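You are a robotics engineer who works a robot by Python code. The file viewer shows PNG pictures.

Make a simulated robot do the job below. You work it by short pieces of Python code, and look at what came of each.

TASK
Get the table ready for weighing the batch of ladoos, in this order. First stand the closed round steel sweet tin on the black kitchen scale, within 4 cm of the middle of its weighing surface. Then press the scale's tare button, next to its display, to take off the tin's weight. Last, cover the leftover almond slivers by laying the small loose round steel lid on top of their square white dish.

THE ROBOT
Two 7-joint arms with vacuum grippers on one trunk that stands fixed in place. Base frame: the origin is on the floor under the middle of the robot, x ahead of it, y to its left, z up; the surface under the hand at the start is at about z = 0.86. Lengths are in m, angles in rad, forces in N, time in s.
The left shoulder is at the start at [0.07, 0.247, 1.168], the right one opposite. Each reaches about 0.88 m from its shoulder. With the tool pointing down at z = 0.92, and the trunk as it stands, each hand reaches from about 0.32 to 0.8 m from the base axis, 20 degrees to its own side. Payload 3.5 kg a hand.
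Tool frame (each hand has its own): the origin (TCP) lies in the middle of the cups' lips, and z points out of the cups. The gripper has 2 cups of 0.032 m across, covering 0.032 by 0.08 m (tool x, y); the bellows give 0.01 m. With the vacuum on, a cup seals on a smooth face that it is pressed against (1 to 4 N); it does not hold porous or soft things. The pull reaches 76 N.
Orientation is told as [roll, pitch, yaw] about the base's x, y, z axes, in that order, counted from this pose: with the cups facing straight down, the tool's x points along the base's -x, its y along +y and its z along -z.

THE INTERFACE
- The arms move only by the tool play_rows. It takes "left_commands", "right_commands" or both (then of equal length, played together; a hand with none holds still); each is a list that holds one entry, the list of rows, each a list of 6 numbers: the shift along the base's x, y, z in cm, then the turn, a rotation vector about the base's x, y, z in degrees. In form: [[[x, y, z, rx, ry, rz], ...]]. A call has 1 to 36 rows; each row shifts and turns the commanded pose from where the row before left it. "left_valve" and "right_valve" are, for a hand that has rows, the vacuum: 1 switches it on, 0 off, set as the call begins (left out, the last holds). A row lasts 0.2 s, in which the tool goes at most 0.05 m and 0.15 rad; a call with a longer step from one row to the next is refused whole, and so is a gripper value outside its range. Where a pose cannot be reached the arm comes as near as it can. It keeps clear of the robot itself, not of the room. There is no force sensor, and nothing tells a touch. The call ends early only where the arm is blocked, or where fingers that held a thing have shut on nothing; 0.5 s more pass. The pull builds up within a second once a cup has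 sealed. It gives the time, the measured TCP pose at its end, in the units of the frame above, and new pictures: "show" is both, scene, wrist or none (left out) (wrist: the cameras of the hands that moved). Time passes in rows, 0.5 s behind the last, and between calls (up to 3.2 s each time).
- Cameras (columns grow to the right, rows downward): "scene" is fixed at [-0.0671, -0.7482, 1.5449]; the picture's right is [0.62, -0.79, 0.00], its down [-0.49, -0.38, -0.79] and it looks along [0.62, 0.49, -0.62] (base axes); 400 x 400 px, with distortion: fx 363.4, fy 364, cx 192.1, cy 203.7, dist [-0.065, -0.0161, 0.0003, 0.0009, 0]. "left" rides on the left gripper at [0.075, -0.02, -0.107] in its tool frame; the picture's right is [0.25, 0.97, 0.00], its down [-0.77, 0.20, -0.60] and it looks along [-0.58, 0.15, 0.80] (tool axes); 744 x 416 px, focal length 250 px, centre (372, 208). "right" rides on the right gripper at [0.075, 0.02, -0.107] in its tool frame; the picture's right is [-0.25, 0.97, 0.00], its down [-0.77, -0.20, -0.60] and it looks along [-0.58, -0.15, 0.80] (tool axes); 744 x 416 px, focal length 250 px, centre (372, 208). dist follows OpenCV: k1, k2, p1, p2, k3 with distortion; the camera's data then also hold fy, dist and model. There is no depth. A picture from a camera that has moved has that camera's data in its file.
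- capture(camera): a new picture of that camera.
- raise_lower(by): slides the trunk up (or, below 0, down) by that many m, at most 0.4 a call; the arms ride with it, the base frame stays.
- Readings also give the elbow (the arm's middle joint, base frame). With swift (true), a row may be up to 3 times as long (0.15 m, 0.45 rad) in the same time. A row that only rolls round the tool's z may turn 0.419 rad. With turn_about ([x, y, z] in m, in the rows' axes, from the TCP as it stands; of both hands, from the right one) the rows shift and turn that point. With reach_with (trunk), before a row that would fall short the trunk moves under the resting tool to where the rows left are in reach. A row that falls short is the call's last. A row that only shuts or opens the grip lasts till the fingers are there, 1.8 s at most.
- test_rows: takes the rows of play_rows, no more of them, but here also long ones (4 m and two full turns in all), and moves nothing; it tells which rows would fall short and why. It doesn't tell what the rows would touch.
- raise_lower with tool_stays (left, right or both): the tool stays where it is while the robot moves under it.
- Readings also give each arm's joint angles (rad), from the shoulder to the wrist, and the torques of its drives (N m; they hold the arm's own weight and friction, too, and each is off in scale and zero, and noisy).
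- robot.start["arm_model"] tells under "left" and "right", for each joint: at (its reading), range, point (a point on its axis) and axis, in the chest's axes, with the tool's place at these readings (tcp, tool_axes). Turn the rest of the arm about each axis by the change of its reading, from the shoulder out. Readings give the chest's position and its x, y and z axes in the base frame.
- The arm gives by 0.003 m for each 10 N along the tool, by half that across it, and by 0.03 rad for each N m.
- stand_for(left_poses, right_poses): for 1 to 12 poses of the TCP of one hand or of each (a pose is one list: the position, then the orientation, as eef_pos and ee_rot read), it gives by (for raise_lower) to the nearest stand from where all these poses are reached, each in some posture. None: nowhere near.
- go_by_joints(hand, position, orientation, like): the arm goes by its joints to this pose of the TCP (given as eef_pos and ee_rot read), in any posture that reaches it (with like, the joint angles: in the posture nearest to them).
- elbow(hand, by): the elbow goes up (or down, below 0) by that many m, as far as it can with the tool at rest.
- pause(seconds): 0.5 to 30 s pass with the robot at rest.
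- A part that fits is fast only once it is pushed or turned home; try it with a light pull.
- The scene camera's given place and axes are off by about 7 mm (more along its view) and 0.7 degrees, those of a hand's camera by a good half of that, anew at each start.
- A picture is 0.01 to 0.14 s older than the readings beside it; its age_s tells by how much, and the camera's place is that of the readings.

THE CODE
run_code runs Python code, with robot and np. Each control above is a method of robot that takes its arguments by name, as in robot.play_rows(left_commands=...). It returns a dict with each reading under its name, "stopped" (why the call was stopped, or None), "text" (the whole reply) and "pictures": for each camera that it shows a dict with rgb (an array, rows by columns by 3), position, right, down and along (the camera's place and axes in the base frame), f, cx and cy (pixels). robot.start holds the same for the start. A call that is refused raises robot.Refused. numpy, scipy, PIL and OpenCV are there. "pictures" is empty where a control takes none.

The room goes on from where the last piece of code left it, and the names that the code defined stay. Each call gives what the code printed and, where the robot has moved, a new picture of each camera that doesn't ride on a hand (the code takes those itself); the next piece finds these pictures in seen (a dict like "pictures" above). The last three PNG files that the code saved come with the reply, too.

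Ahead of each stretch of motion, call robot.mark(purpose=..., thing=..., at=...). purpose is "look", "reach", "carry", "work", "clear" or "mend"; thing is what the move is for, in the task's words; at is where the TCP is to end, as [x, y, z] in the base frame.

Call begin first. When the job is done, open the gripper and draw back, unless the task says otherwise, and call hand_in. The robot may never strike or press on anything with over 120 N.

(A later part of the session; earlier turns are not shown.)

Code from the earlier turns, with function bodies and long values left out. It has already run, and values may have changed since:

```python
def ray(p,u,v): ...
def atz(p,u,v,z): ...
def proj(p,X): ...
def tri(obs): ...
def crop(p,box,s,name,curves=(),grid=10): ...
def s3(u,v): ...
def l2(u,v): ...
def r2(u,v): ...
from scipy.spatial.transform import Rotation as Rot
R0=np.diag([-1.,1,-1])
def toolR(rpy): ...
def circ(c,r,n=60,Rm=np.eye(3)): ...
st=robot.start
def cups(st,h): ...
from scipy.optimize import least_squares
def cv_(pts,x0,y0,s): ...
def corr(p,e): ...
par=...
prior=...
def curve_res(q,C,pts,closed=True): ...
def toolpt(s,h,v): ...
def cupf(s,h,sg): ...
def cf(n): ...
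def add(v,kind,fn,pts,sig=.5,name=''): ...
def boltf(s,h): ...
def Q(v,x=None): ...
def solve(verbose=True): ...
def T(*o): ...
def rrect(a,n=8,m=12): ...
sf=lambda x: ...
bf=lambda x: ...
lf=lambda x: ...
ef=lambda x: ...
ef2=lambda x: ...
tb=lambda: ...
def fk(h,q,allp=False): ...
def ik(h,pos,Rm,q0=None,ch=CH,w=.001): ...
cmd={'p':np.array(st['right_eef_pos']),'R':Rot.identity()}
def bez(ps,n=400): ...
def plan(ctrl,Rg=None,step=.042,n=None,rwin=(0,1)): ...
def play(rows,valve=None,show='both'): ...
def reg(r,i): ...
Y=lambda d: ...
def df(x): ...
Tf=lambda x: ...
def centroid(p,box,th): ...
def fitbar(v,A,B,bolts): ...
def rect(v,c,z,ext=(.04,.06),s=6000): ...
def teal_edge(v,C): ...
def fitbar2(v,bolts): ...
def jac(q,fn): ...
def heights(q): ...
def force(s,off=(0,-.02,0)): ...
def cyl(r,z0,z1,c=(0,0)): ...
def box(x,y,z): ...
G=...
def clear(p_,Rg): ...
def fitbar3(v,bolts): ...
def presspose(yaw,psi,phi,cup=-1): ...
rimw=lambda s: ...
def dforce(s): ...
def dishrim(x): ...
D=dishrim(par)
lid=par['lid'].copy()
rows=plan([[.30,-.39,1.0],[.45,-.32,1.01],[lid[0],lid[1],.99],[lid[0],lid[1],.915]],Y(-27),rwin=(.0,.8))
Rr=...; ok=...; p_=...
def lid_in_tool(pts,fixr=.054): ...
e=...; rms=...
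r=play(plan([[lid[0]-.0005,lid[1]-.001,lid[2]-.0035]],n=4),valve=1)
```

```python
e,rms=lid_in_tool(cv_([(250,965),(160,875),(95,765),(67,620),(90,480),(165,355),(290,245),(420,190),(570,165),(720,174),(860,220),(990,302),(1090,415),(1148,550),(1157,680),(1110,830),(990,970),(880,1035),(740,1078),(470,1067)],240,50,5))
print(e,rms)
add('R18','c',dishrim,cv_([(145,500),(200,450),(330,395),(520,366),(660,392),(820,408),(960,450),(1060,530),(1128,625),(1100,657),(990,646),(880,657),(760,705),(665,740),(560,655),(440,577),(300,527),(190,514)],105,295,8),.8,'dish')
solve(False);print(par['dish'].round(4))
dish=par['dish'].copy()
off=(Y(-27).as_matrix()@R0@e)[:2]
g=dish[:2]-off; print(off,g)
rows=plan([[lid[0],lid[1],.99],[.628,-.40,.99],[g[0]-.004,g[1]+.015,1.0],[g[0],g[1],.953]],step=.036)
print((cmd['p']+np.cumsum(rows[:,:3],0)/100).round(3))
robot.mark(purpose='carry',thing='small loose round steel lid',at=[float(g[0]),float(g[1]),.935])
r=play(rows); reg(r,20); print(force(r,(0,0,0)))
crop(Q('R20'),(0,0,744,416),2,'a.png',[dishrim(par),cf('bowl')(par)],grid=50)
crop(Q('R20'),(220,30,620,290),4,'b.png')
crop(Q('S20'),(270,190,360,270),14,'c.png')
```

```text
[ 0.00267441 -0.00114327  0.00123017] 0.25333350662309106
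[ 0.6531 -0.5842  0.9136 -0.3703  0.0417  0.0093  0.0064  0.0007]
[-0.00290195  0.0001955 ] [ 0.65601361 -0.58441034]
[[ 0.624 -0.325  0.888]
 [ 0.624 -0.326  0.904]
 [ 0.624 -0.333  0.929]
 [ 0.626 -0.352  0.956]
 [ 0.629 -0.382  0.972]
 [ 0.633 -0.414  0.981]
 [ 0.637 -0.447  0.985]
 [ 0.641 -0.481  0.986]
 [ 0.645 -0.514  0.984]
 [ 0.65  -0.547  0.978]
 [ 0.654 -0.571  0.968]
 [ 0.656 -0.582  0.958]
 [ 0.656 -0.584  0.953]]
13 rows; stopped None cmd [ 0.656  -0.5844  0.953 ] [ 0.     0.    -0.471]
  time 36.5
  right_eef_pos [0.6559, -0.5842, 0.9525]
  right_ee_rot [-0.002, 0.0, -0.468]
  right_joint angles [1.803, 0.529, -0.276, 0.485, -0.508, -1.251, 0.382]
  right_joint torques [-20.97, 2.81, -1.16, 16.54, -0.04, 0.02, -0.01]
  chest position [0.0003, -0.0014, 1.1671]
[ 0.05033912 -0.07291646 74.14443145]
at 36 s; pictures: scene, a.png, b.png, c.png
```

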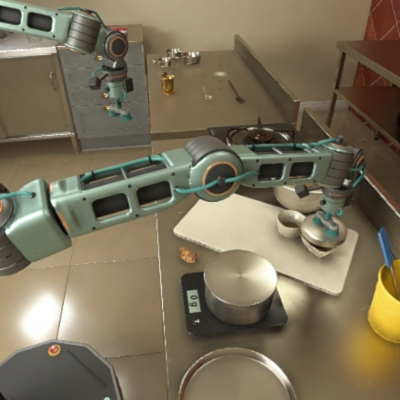

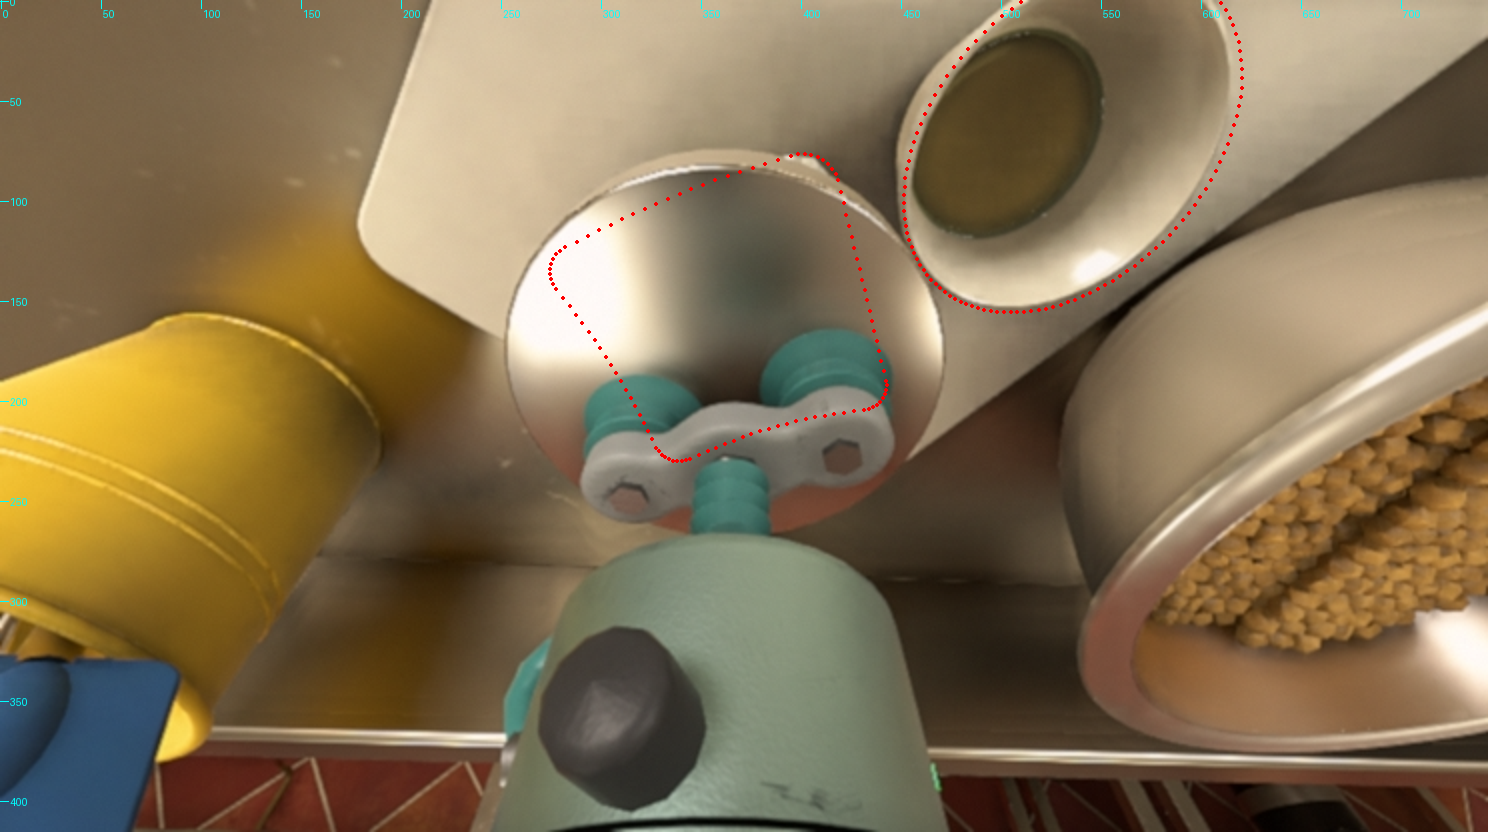

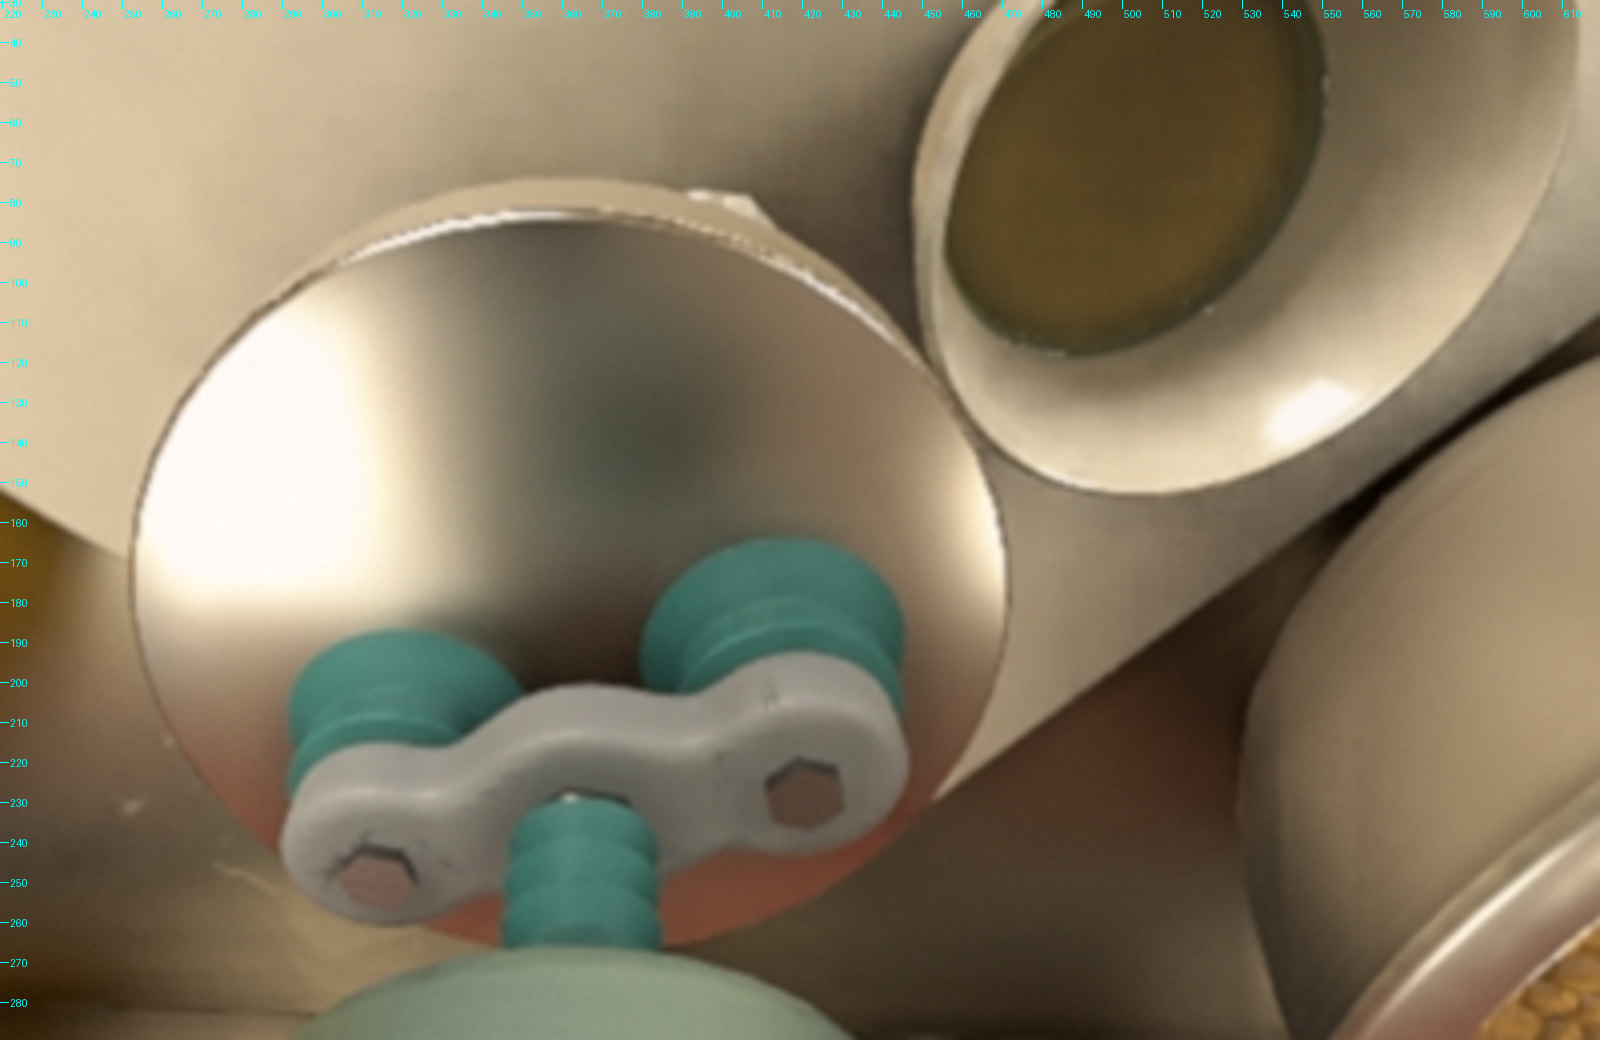

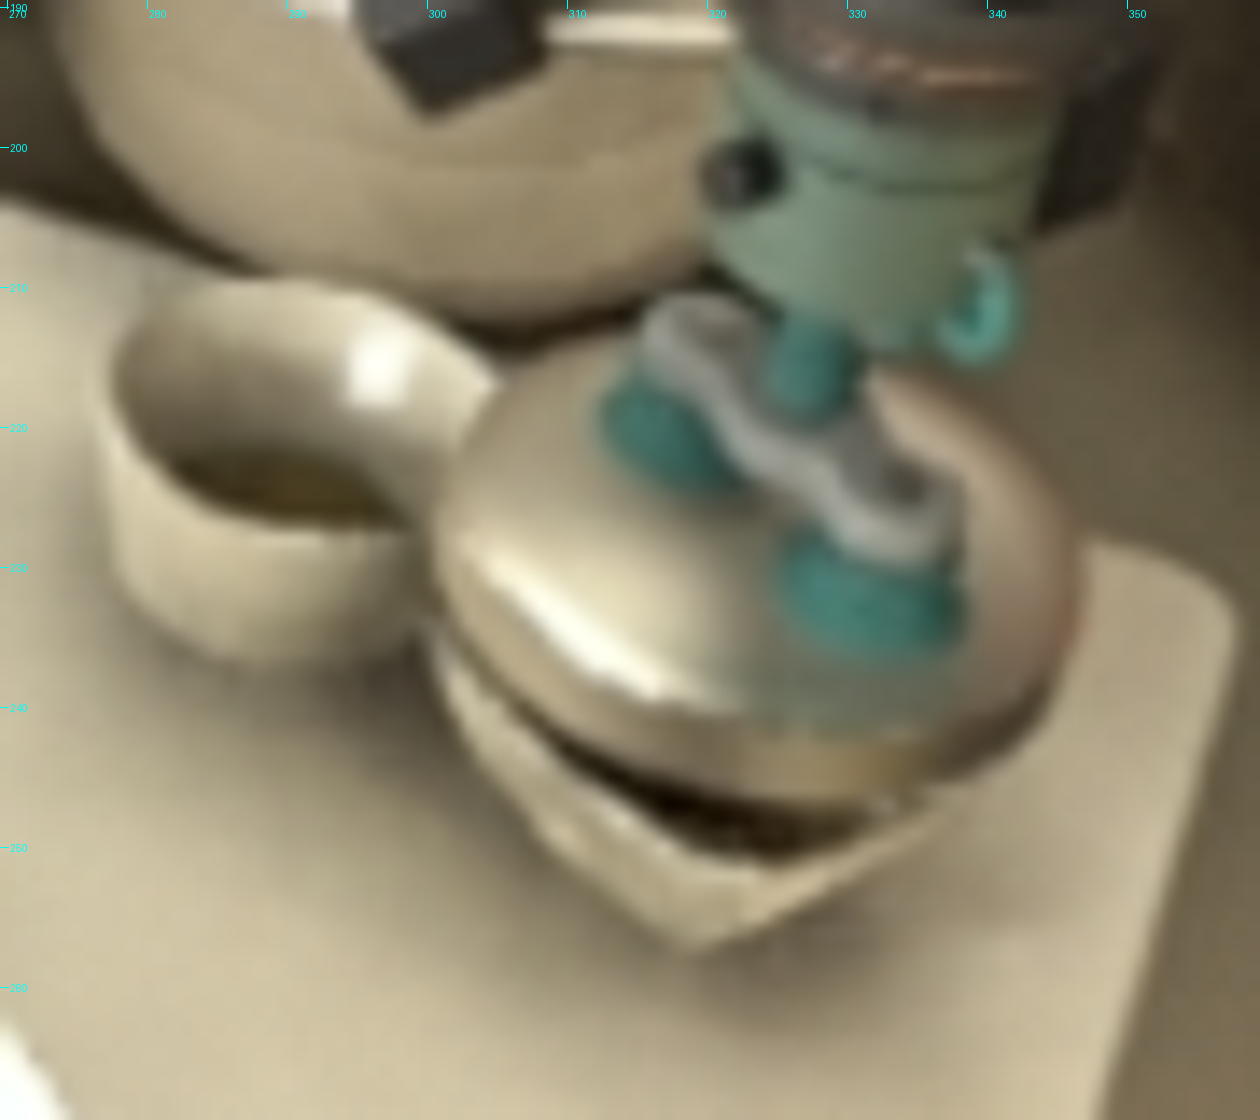

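```python
q=Q('S20')
top=cv_([(435,520),(460,430),(520,368),(610,330),(900,368),(990,425),(1060,510),(1085,590),(1050,675),(950,728),(830,740),(700,712),(580,660),(480,585)],270,190,14)
bot=cv_([(445,630),(520,705),(620,760),(740,797),(860,803),(980,775)],270,190,14)
f=lambda a:np.r_[curve_res(q,circ(a[:3],.054,120),top),curve_res(q,circ(a[:3]-[0,0,a[3]],.054,120),bot),(a[2]-.9515)/.002]
a=least_squares(f,[.653,-.584,.951,.014],x_scale=.003).x;print('lid by scene',a.round(4),'dish',dish[:2])
g2=cmd['p'][:2]+np.clip(.5*(dish[:2]-a[:2]),-.002,.002)
d=(np.r_[g2,.935]-cmd['p'])*100
r=play(np.array([[*(d*k),0,0,0] for k in(.45,.35,.15,.05)])); reg(r,21); print(force(r,(0,0,0)))
crop(Q('R21'),(0,0,744,416),2,'a.png',[dishrim(par),cf('bowl')(par)],grid=50)
crop(Q('R21'),(220,30,620,290),4,'b.png')
crop(Q('S21'),(270,190,360,270),14,'c.png')
```

```text
lid by scene [ 0.6533 -0.582   0.9521  0.0162] dish [ 0.65311166 -0.58421484]
4 rows; stopped None cmd [ 0.6559 -0.5855  0.935 ] [ 0.     0.    -0.471]
  time 37.5
  right_eef_pos [0.6564, -0.5851, 0.9347]
  right_ee_rot [-0.002, 0.0, -0.468]
  right_joint angles [1.761, 0.534, -0.255, 0.463, -0.487, -1.237, 0.365]
  right_joint torques [-21.31, 3.36, -0.88, 16.53, -0.12, 0.02, 0.01]
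  chest position [0.0003, -0.0015, 1.1671]
[ 0.10414407 -0.04035499 74.55664977]
at 38 s; pictures: scene, a.png, b.png, c.png
```

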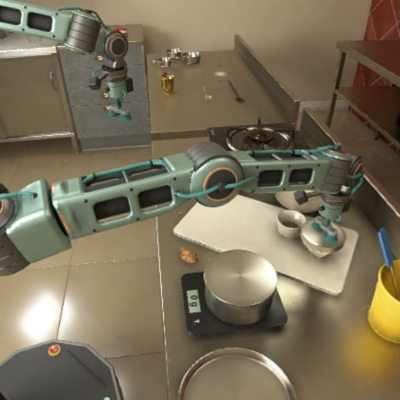

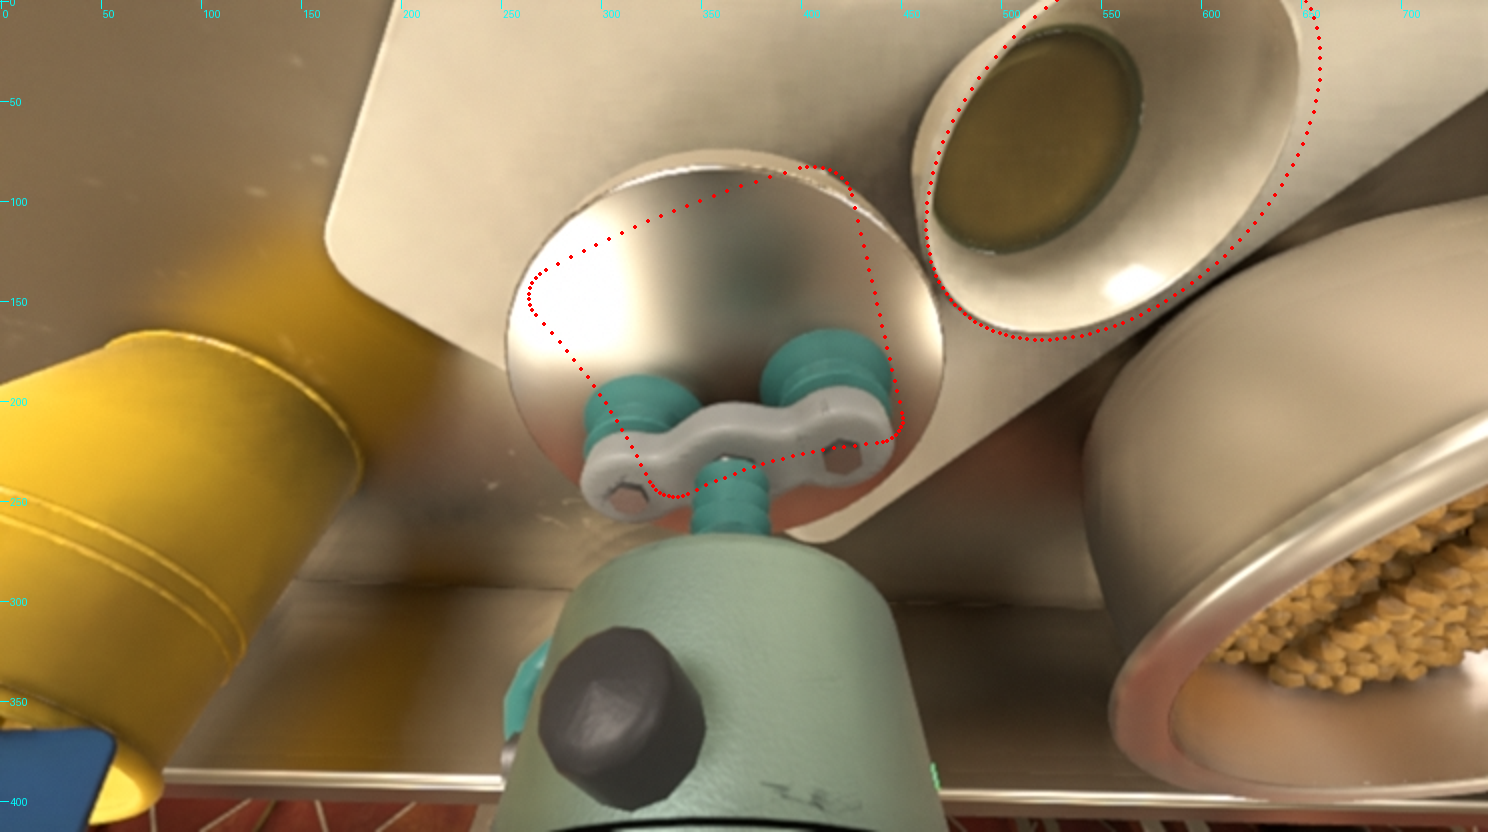

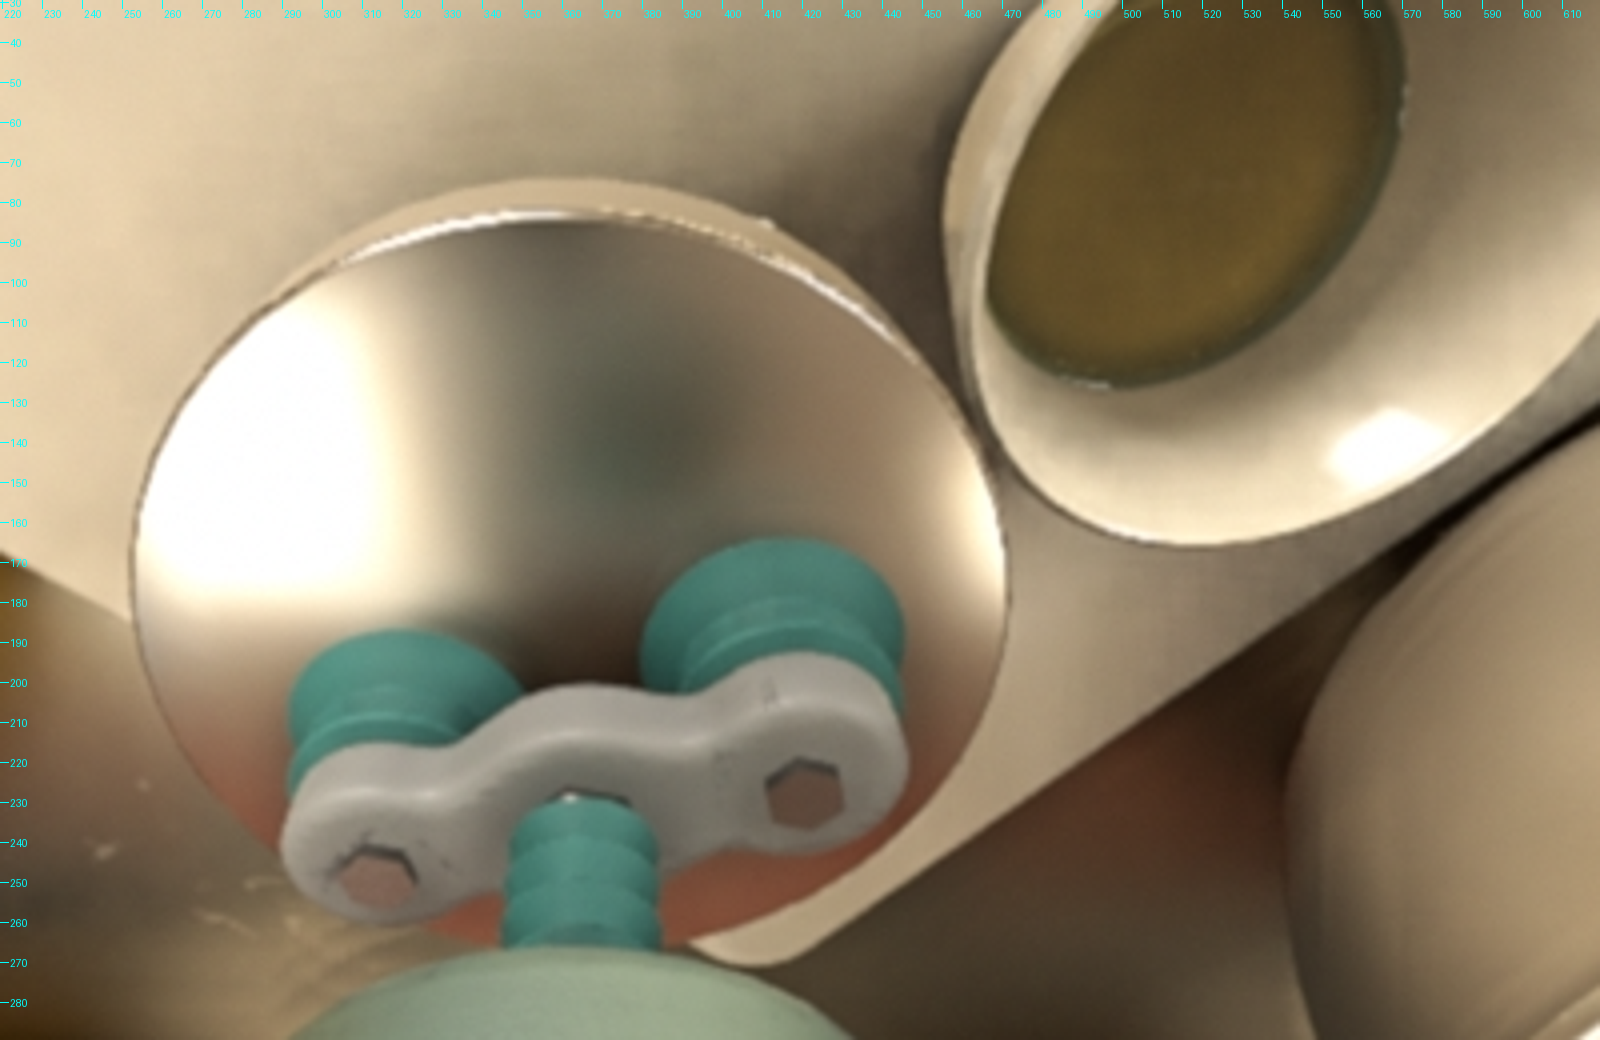

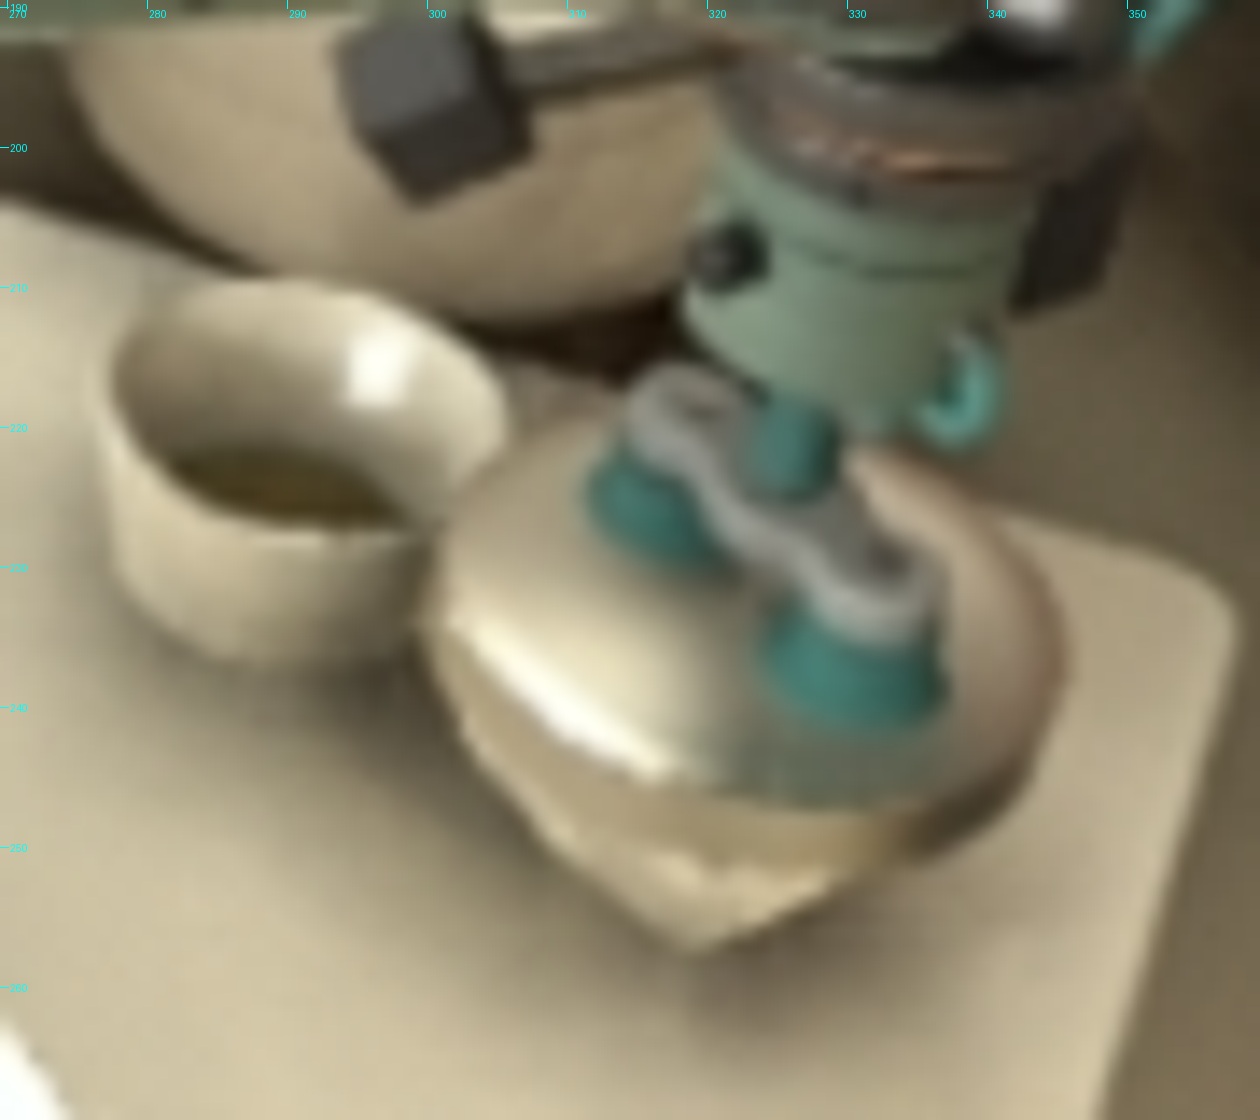

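```python
r=play(np.array([[0,0,-.2,0,0,0]])); reg(r,22); print(force(r,(0,0,0)))
crop(Q('R22'),(220,30,620,290),4,'b.png')
crop(Q('S22'),(270,190,360,270),14,'c.png')
```

```text
1 rows; stopped None cmd [ 0.6559 -0.5855  0.933 ] [ 0.     0.    -0.471]
  time 38.0
  right_eef_pos [0.6557, -0.5846, 0.9339]
  right_ee_rot [-0.003, 0.0, -0.468]
  right_joint angles [1.766, 0.531, -0.265, 0.476, -0.494, -1.227, 0.37]
  right_joint torques [-20.86, 2.51, -0.75, 16.63, -0.14, -0.1, 0.06]
  chest position [0.0002, -0.0015, 1.1671]
[ 0.65121889 -0.70800485 73.90254607]
at 38 s; pictures: scene, b.png, c.png
```

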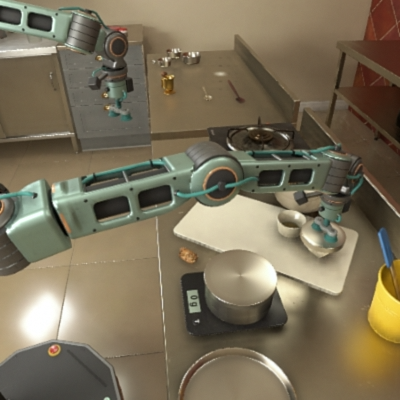

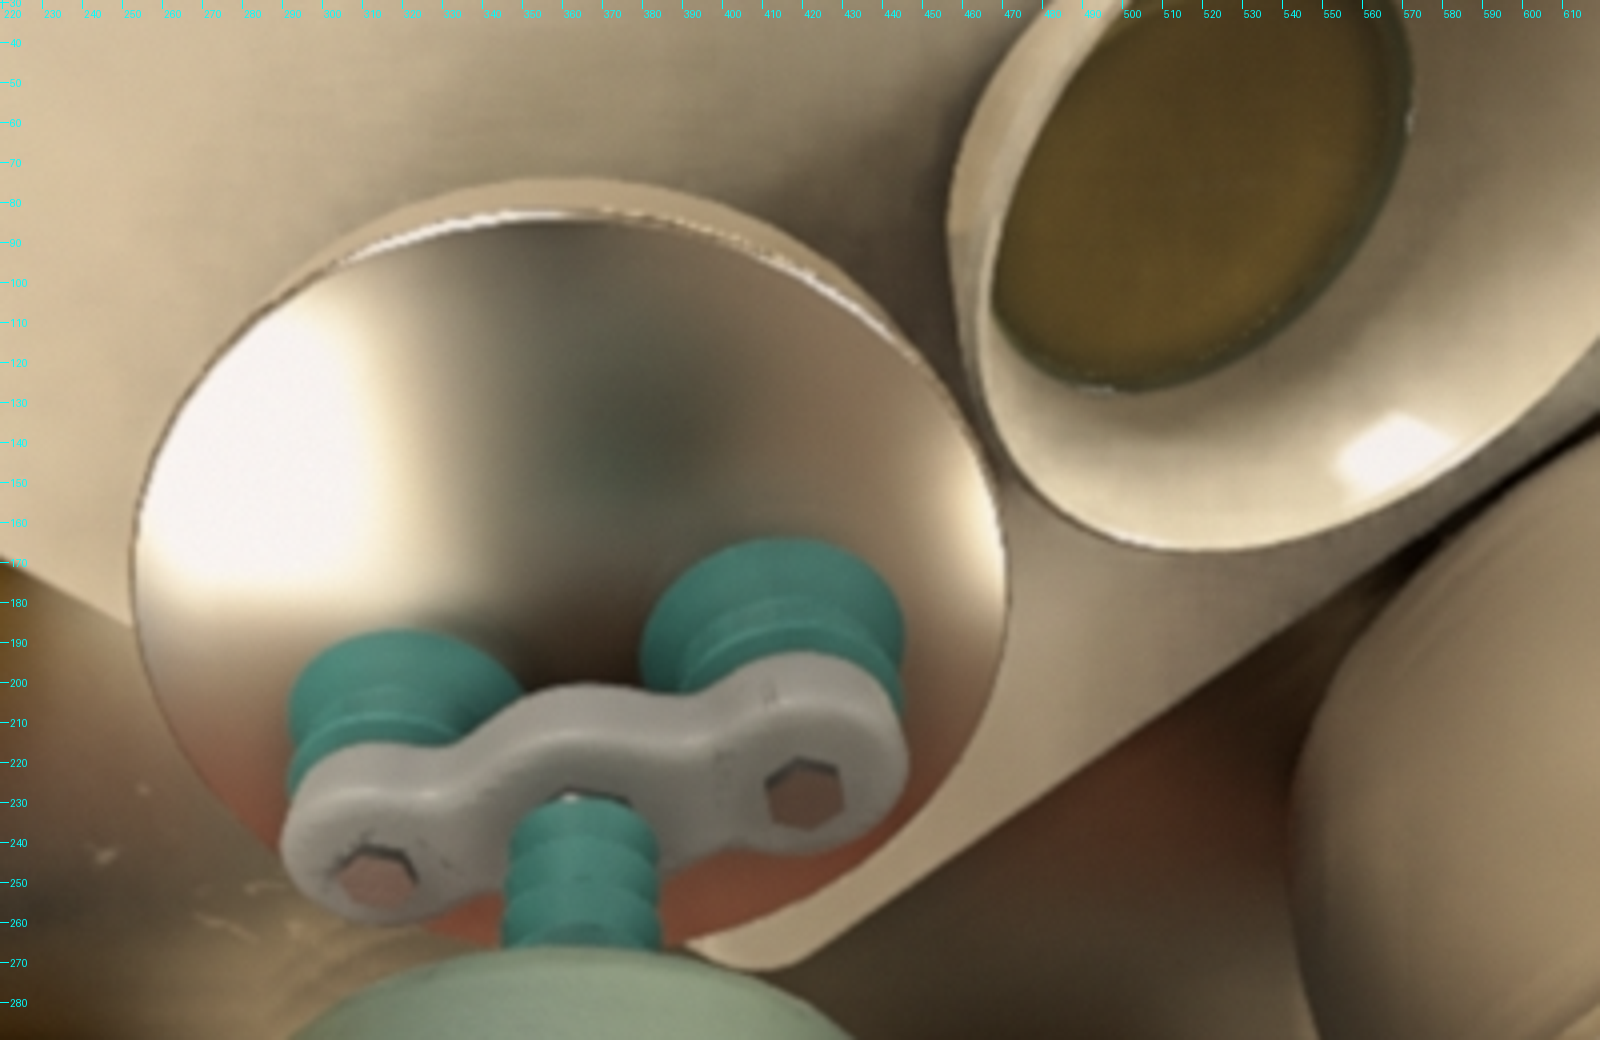

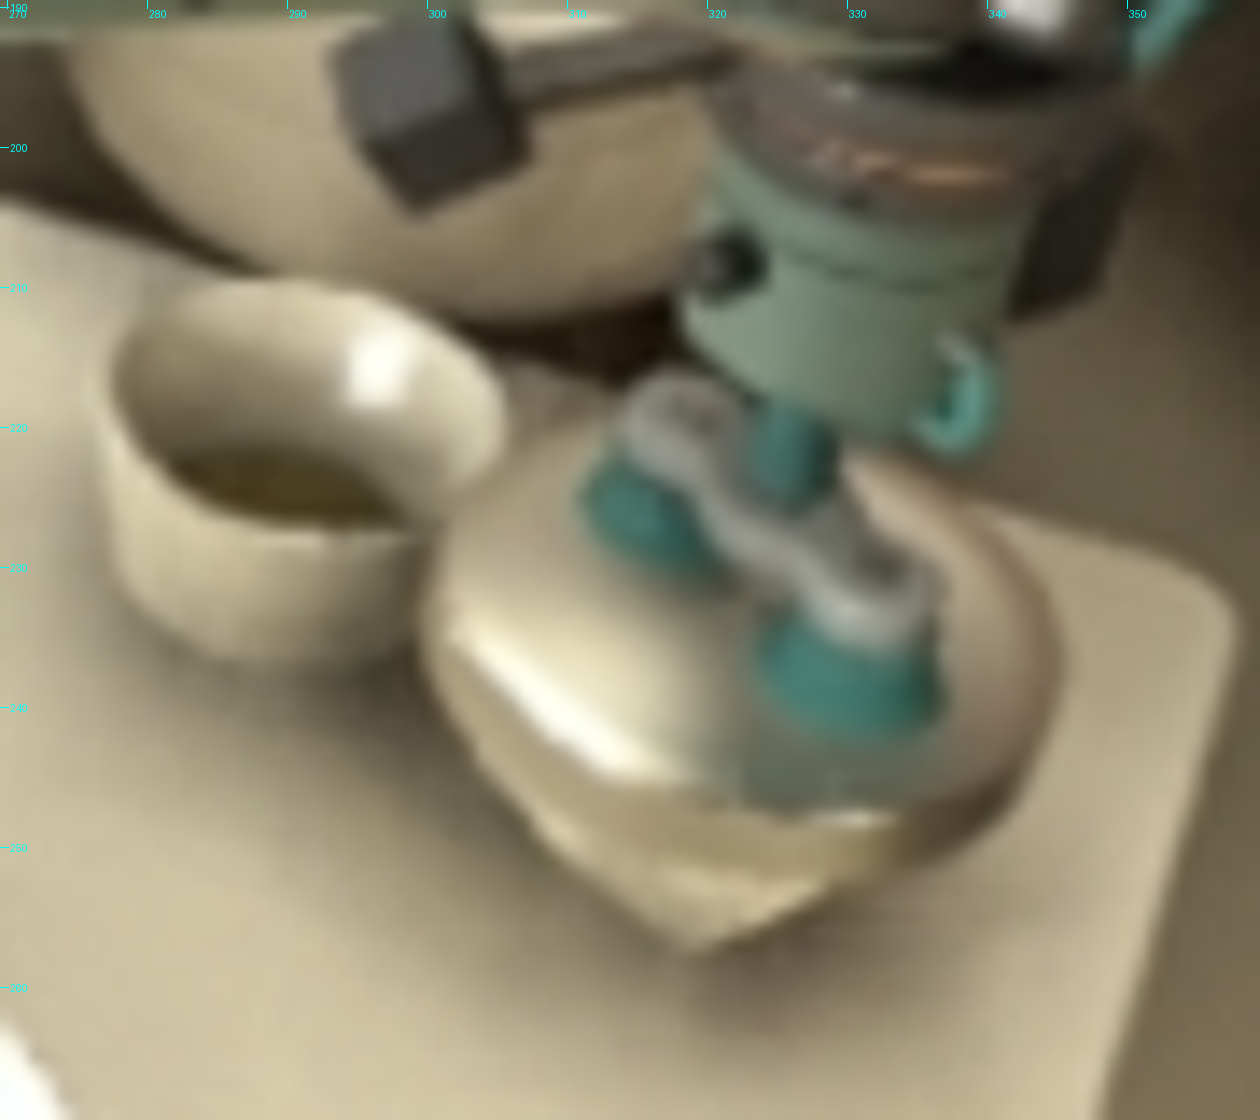

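```python
r=play(np.array([[0,0,-.3,0,0,0]])); reg(r,23); print(force(r,(0,0,0)))
crop(Q('R23'),(220,30,620,290),4,'b.png')
crop(Q('S23'),(270,190,360,270),14,'c.png')
```

```text
1 rows; stopped None cmd [ 0.6559 -0.5855  0.93  ] [ 0.     0.    -0.471]
  time 38.6
  right_eef_pos [0.6566, -0.5857, 0.9319]
  right_ee_rot [-0.002, 0.0, -0.468]
  right_joint angles [1.759, 0.532, -0.26, 0.473, -0.49, -1.227, 0.367]
  right_joint torques [-20.87, 2.42, -0.88, 16.75, -0.15, -0.01, 0.05]
  chest position [0.0003, -0.0017, 1.1671]
[ 0.4474971  -0.70318478 74.28062153]
at 39 s; pictures: scene, b.png, c.png
```

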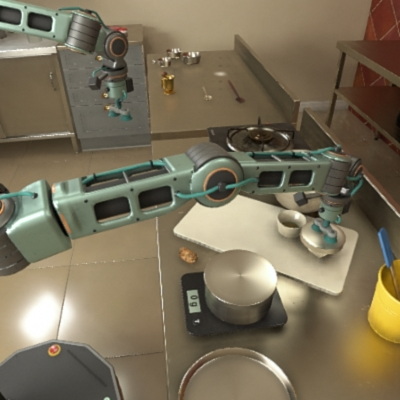

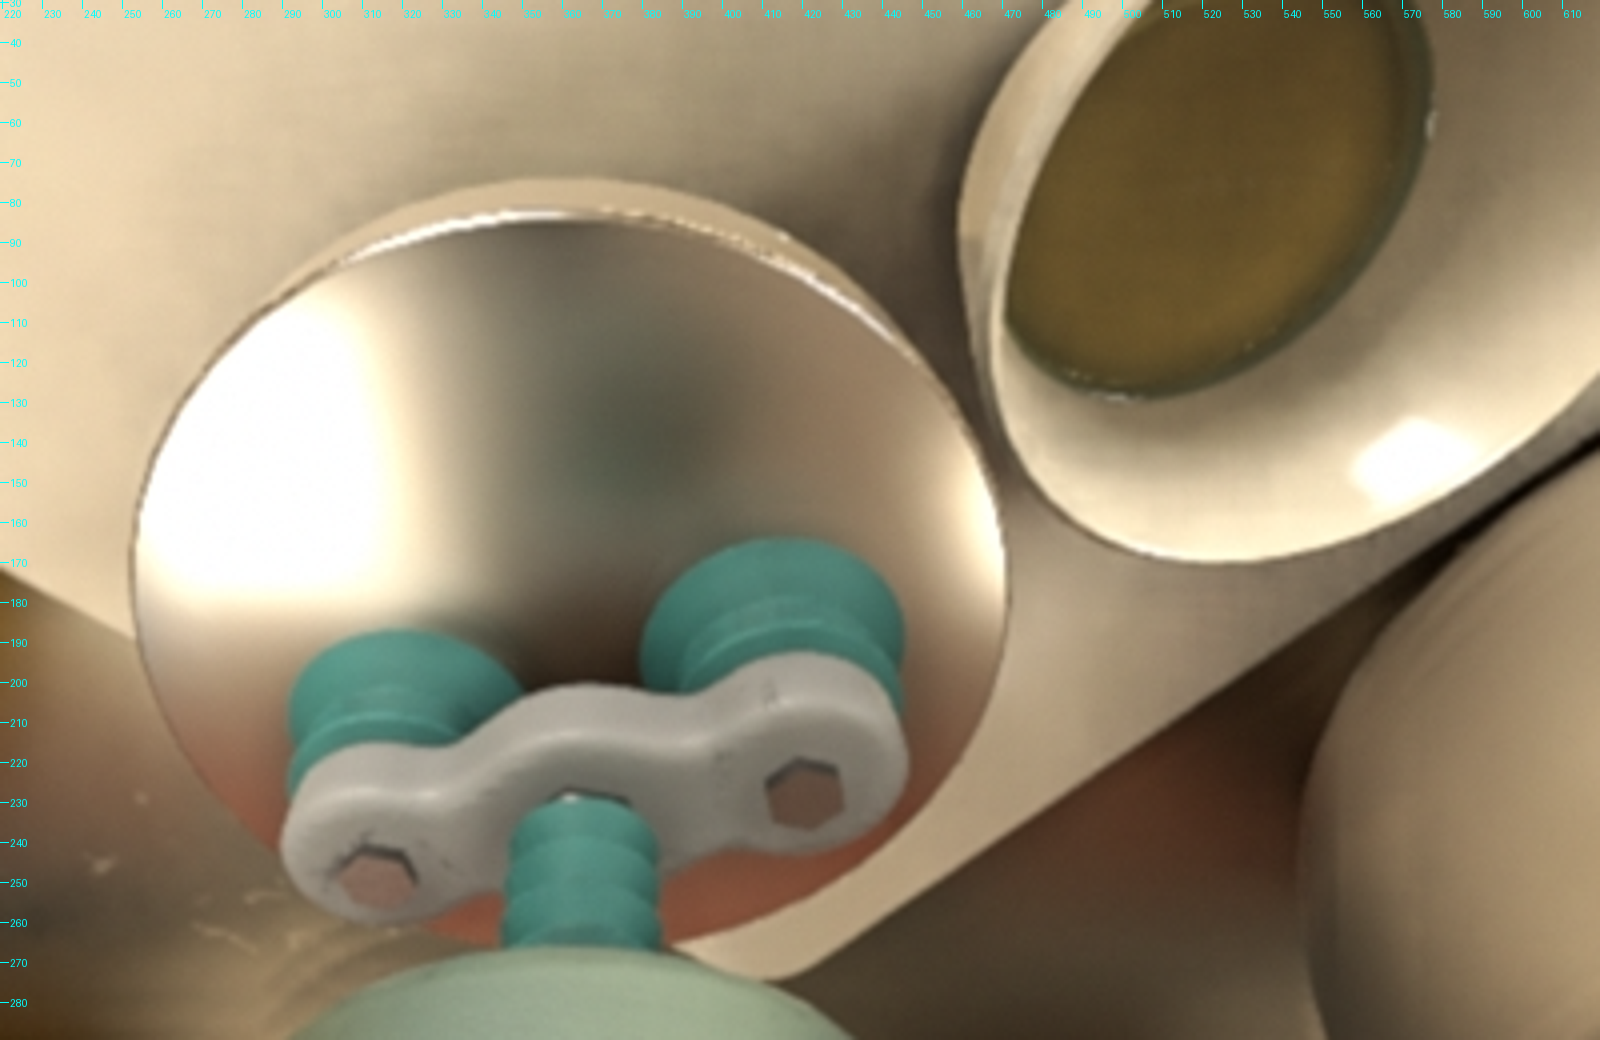

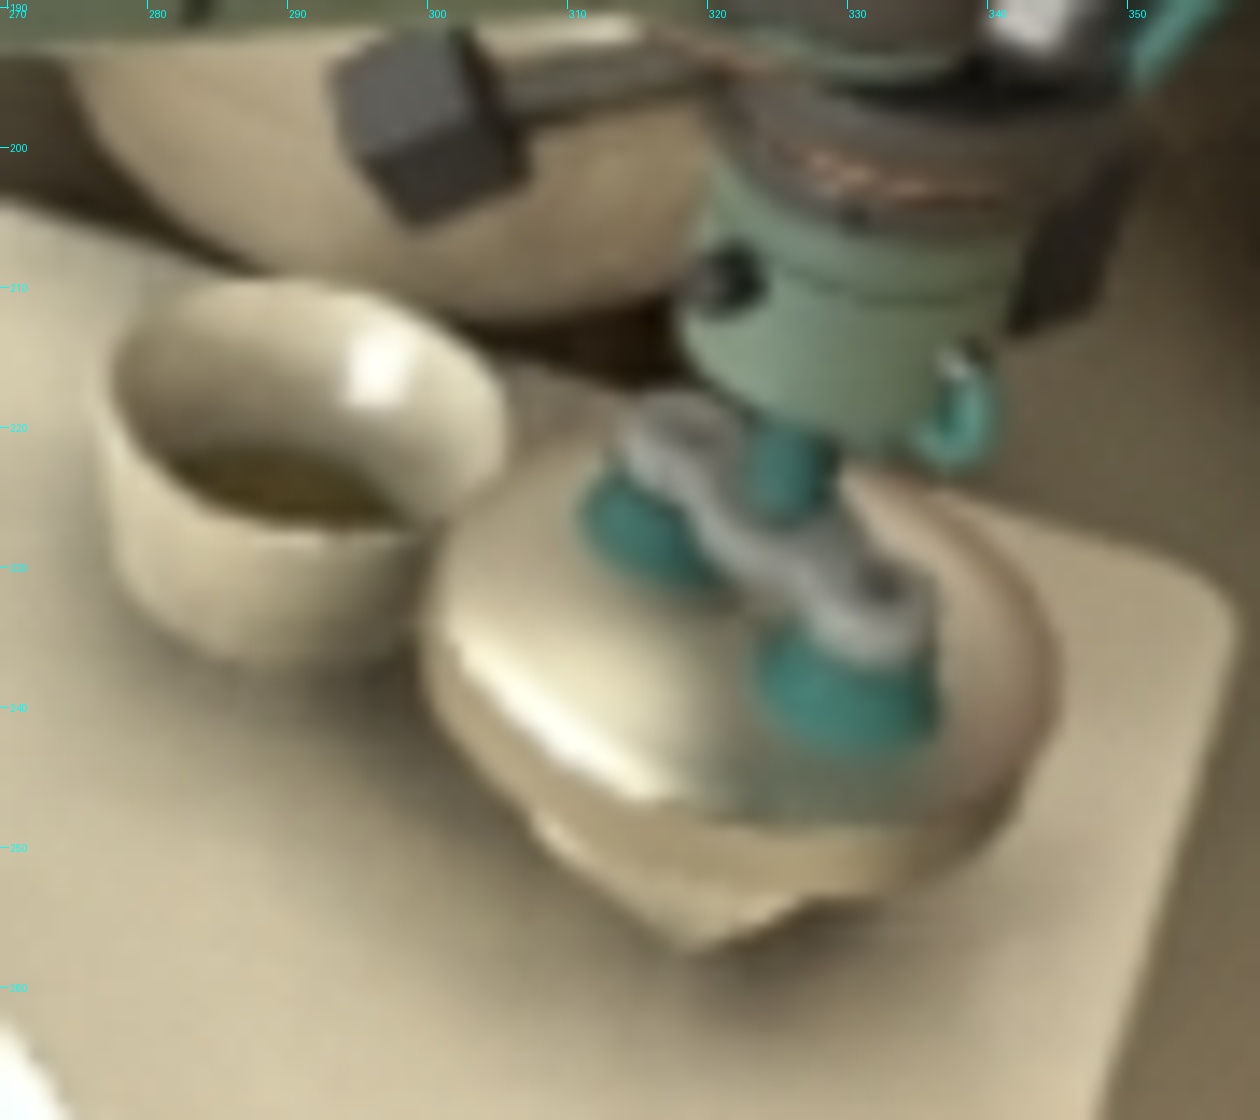

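```python
robot.mark(purpose='carry',thing='small loose round steel lid',at=[float(cmd['p'][0]),float(cmd['p'][1]),.921])
for i in range(2):
    r=play(np.array([[0,0,-.45,0,0,0]])); F=force(r,(0,0,0)); print(F)
    if F[2]>75.6 or np.hypot(*F[:2])>2: break
reg(r,24)
crop(Q('R24'),(220,30,620,290),4,'b.png')
crop(Q('S24'),(270,190,360,270),14,'c.png')
```

```text
1 rows; stopped None cmd [ 0.6559 -0.5855  0.9255] [ 0.     0.    -0.471]
  time 39.3
  right_eef_pos [0.6561, -0.5848, 0.9301]
  right_ee_rot [-0.002, -0.004, -0.469]
  right_joint angles [1.751, 0.534, -0.253, 0.463, -0.485, -1.225, 0.361]
  right_joint torques [-24.98, 3.75, -1.49, 18.56, 0.08, 0.05, 0.05]
  chest position [-0.0018, -0.0001, 1.1677]
[-0.21250296  1.22166799 81.11647695]
at 39 s; pictures: scene, b.png, c.png
```

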